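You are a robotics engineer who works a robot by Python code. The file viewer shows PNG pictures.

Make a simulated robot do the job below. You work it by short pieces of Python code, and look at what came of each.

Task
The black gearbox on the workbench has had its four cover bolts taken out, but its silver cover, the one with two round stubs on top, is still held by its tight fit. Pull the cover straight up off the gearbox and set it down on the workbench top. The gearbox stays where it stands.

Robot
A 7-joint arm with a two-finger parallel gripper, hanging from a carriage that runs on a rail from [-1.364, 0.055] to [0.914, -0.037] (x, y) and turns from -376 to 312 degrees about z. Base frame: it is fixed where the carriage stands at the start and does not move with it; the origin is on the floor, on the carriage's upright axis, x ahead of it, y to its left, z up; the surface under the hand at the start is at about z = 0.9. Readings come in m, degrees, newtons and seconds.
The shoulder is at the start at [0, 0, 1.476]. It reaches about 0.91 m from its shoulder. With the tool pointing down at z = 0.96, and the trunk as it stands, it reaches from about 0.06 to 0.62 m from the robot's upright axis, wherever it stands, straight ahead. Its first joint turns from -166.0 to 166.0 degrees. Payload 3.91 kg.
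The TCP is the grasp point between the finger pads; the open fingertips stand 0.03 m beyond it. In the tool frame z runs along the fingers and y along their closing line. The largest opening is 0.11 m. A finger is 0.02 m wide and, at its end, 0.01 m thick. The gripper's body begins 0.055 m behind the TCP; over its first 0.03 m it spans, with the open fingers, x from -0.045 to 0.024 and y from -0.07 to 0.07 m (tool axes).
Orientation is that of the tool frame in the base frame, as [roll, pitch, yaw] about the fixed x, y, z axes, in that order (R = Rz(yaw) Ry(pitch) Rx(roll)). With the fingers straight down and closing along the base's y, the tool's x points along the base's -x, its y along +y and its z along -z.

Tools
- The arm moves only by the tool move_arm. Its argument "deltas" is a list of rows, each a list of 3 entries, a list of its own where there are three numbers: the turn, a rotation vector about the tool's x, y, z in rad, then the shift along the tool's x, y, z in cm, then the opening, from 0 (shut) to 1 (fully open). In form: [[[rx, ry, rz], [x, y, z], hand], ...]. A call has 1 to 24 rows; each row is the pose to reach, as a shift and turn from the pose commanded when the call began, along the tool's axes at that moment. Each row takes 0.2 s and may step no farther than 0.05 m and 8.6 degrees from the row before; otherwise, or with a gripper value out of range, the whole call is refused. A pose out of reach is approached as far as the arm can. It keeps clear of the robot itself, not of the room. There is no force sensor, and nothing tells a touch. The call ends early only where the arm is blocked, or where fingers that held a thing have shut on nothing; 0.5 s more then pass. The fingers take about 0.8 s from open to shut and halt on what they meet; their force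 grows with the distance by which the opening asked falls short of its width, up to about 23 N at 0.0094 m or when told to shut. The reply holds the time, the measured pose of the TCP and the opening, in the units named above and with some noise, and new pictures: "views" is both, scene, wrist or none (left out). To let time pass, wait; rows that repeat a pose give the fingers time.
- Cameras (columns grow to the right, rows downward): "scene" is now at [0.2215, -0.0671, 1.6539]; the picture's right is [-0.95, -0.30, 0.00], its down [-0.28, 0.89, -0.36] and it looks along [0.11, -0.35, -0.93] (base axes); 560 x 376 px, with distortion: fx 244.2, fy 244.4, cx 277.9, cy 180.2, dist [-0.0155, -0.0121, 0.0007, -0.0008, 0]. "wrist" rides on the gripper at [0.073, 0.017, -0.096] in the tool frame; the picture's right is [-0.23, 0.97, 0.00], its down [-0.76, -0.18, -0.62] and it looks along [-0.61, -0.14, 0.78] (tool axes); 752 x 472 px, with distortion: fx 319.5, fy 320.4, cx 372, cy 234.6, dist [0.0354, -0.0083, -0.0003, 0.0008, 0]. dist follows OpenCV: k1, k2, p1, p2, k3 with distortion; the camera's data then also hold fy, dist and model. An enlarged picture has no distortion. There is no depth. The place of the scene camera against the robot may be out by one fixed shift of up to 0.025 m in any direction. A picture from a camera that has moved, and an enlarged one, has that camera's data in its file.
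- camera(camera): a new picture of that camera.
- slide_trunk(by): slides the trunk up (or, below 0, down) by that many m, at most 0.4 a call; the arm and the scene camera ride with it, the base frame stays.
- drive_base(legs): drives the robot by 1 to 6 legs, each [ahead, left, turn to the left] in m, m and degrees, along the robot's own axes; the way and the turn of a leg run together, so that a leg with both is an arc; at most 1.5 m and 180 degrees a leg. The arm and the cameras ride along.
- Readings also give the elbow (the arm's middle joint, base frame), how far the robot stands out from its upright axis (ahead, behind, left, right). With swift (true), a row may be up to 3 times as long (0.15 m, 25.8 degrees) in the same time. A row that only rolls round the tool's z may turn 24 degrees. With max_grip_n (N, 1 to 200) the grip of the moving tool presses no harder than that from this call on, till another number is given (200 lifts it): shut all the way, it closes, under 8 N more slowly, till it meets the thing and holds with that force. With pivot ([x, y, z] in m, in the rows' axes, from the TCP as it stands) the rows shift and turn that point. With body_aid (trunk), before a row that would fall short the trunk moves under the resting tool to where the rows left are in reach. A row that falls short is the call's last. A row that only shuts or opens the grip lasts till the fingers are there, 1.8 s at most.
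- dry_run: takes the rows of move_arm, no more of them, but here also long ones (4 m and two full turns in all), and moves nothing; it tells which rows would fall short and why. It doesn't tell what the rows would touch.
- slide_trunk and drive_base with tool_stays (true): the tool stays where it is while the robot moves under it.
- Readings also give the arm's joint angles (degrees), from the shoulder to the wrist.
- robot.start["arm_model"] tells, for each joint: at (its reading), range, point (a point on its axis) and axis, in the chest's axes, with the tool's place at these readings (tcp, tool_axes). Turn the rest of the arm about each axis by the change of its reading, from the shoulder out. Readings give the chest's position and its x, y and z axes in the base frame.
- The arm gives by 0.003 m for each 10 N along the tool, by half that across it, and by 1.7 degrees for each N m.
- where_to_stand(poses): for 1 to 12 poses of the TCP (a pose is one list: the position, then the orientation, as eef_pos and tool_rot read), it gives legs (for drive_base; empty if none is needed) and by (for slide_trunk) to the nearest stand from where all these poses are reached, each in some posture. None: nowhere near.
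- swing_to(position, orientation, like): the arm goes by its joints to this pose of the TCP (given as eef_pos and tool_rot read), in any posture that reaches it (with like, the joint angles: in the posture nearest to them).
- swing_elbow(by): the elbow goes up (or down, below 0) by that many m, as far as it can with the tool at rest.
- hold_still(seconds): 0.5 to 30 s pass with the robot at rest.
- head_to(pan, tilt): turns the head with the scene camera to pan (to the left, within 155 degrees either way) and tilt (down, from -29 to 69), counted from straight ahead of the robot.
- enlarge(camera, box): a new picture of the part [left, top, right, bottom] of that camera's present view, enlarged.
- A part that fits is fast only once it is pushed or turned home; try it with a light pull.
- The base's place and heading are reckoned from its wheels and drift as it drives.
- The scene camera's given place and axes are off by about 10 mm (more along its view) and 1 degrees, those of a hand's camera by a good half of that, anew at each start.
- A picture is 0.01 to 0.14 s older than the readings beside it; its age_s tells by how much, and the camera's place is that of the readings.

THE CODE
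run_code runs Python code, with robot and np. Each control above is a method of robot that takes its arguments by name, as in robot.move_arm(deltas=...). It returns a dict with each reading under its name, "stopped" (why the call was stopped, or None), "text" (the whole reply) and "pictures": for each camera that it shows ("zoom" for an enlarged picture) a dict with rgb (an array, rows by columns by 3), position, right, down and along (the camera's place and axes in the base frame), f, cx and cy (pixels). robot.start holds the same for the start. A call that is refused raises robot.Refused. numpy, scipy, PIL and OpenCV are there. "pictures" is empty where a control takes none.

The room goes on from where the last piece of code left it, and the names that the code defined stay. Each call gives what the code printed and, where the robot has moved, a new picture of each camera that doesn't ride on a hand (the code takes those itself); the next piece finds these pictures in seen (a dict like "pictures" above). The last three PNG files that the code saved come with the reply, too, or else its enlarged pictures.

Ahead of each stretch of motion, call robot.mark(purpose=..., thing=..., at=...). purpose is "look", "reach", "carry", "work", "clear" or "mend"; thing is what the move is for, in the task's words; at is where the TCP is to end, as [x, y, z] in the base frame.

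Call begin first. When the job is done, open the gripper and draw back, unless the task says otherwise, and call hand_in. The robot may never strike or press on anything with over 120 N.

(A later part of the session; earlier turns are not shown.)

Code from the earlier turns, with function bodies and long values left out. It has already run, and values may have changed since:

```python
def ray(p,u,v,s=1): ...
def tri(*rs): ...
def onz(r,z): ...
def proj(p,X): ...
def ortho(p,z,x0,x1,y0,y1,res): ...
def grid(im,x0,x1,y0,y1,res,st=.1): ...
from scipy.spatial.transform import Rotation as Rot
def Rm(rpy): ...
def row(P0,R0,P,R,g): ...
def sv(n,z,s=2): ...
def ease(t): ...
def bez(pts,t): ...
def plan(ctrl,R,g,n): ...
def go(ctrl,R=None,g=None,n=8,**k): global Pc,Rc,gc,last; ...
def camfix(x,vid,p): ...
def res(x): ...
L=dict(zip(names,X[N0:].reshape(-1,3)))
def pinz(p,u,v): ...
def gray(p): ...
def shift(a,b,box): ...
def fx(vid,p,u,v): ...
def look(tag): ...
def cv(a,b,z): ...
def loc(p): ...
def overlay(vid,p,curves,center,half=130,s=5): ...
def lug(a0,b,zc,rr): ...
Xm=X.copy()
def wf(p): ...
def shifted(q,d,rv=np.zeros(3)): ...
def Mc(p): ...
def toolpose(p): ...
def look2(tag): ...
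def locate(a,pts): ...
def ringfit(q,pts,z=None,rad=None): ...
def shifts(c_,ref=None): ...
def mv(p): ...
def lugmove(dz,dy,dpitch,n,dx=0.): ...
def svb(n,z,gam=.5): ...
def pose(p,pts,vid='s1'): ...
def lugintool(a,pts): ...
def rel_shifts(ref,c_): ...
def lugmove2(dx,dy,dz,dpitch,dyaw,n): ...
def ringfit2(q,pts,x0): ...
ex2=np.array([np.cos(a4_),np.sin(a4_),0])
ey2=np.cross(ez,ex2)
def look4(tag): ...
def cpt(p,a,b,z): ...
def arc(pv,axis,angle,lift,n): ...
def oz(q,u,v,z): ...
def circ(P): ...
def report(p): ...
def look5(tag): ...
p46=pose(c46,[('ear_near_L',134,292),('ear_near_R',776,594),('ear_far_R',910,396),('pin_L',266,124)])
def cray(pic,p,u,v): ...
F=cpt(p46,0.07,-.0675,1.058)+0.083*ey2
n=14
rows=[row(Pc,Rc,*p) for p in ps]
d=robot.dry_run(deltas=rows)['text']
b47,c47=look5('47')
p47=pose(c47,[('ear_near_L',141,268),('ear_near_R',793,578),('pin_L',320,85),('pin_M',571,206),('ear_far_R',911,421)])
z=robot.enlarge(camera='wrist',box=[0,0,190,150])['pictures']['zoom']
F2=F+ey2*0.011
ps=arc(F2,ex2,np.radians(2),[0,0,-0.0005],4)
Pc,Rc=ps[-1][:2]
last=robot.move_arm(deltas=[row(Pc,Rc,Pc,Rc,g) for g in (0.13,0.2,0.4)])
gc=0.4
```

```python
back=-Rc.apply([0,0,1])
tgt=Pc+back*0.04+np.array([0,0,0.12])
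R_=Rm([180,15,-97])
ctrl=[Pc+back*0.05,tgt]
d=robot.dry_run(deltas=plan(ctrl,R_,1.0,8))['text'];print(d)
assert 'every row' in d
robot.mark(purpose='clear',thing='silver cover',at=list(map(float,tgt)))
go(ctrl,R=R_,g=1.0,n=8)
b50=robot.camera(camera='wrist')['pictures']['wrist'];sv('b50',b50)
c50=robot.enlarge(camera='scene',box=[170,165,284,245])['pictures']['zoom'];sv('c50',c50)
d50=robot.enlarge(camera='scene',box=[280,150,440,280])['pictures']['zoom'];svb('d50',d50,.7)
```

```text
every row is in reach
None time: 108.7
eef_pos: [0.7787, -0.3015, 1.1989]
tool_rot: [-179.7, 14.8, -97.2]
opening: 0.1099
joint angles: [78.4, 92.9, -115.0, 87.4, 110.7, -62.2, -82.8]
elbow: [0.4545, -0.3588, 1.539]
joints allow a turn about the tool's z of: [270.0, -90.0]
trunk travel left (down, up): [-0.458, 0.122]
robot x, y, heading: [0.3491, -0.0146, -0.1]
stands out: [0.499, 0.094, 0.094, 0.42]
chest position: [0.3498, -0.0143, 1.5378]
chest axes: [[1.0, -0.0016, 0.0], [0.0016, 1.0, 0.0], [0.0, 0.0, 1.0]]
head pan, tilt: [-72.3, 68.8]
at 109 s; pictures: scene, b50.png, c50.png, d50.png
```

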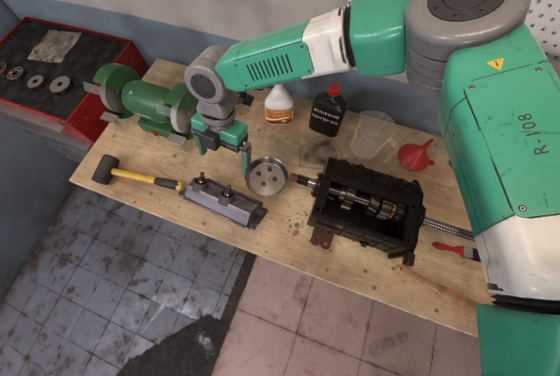

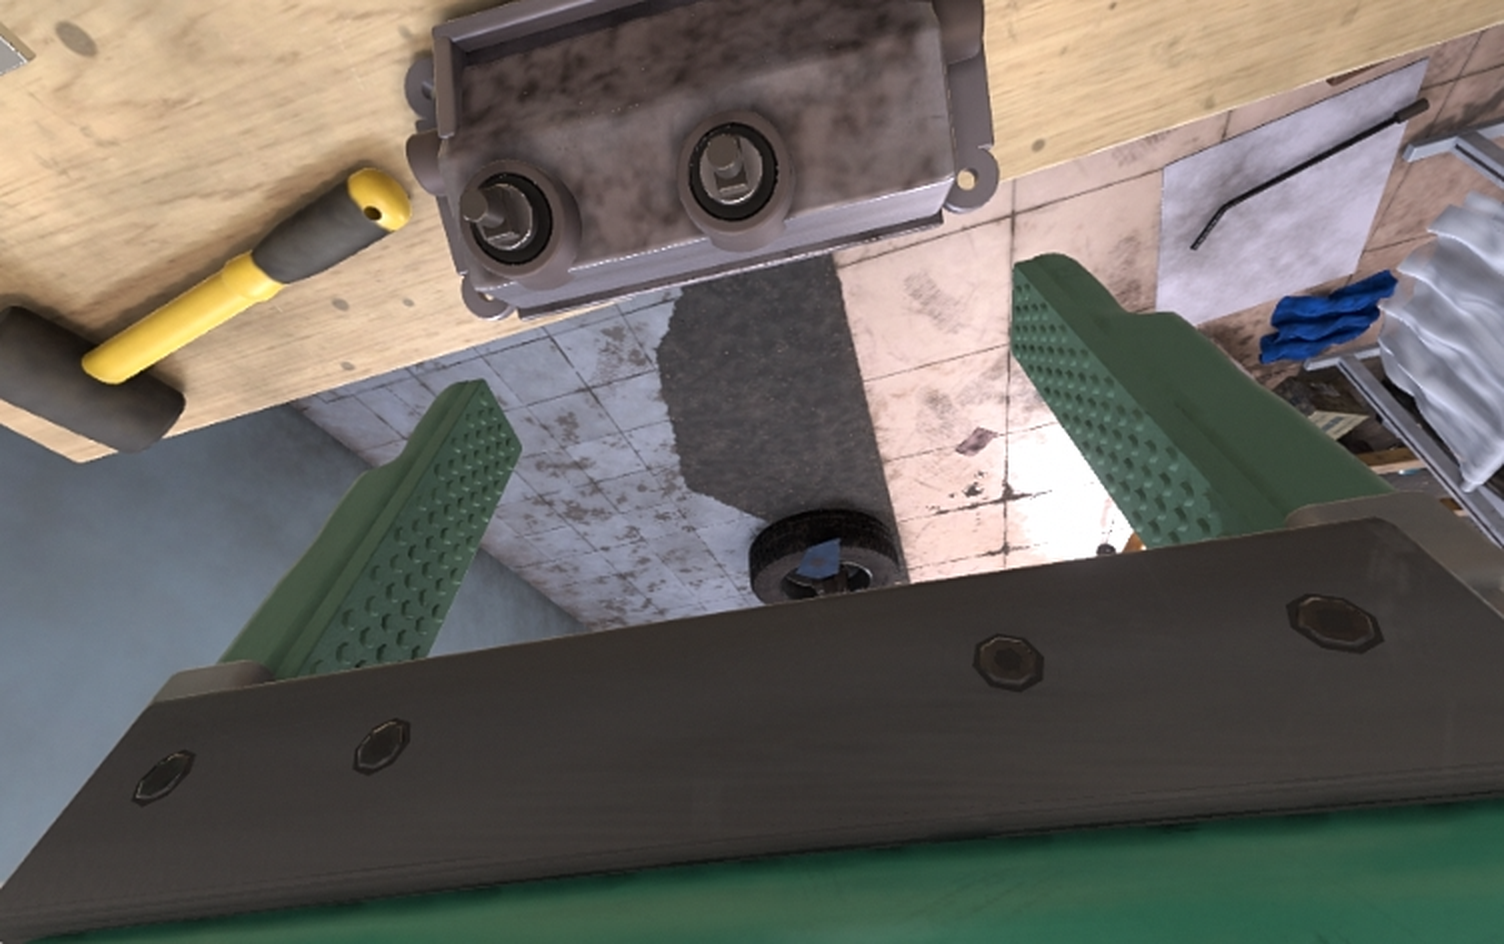

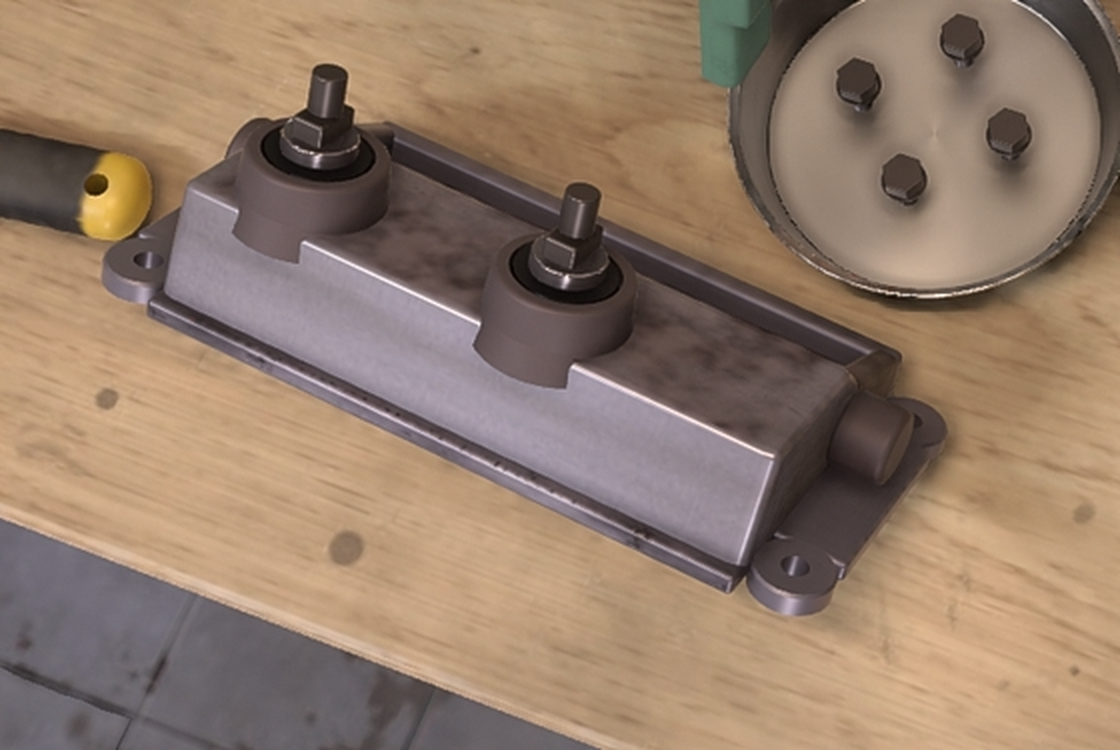

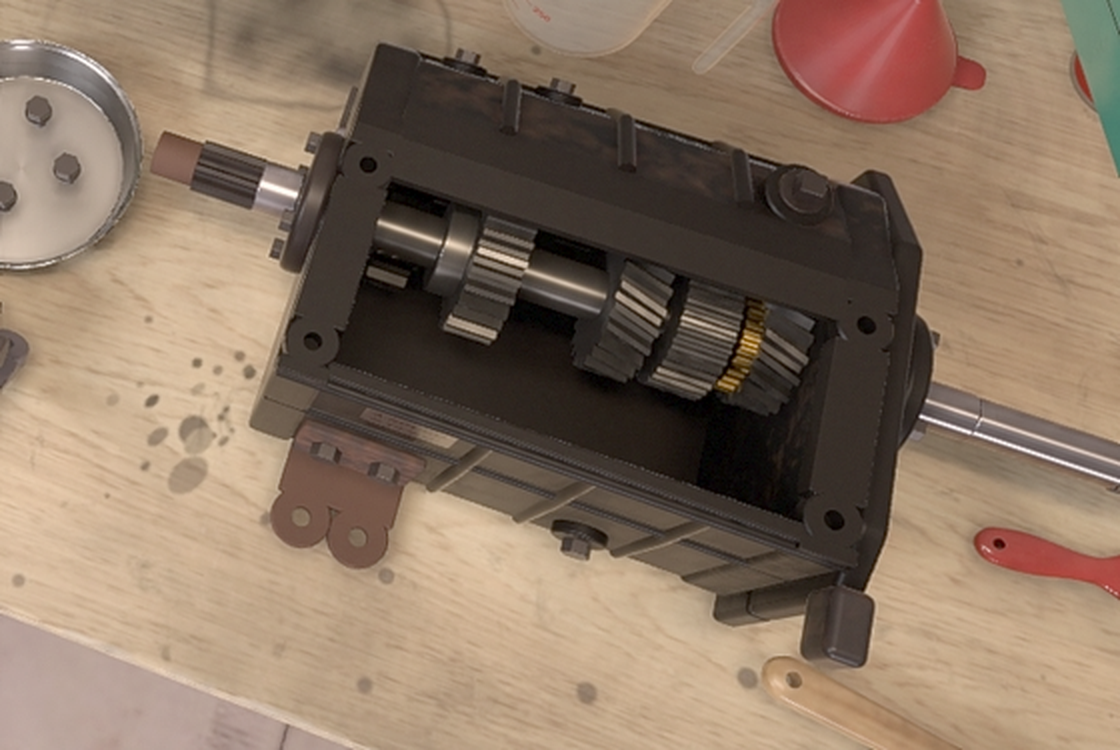

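```python
p50=pose(c50,[('ear_near_L',148,260),('ear_near_R',795,566),('pin_L',330,73),('pin_M',583,191)]);report(p50)
q=camfix(Xm,'s1',d50)
for n,(u,v) in dict(foot=(300,516),pbhole=(999,544),brushhole=(793,680)).items(): print(n,oz(q,u,v,L[n][2])-L[n])
for n,(u,v) in dict(ear_far_L=(368,163),ear_near_L=(312,341),ear_far_R=(866,325),ear_near_R=(834,519)).items(): print('box hole',n,(oz(q,u,v,1.058)-L[n])[:2])
print('mallet',oz(camfix(Xm,'s1',c50),96,183,L['mallet'][2])-L['mallet'])
```

```text
move [ 0.4162  0.0824 -0.115 ] rot deg [42.0082 -3.2044 -4.7893] 0.37239346742950374
farL [ 0.9136 -0.3014  0.8992]
farR [ 0.6952 -0.2742  0.9   ]
nearL [ 0.9262 -0.2021  0.9898]
nearR [ 0.7079 -0.1749  0.9905]
earNL [ 0.9523 -0.2191  0.9773]
earFL [ 0.9431 -0.2912  0.9115]
dish gap 0.026933318080007013
foot [ 0.0001 -0.0002  0.    ]
pbhole [-0.0009  0.      0.    ]
brushhole [-0.0003  0.0001  0.    ]
box hole ear_far_L [-0.0002 -0.0019]
box hole ear_near_L [-0.0003 -0.0009]
box hole ear_far_R [-0.0007 -0.0009]
box hole ear_near_R [-0.0007 -0.0017]
mallet [0.0005 0.0006 0.    ]
at 109 s; pictures: none, as the robot has not moved
```

Request:
hand_in()

```text
Handed in.
```

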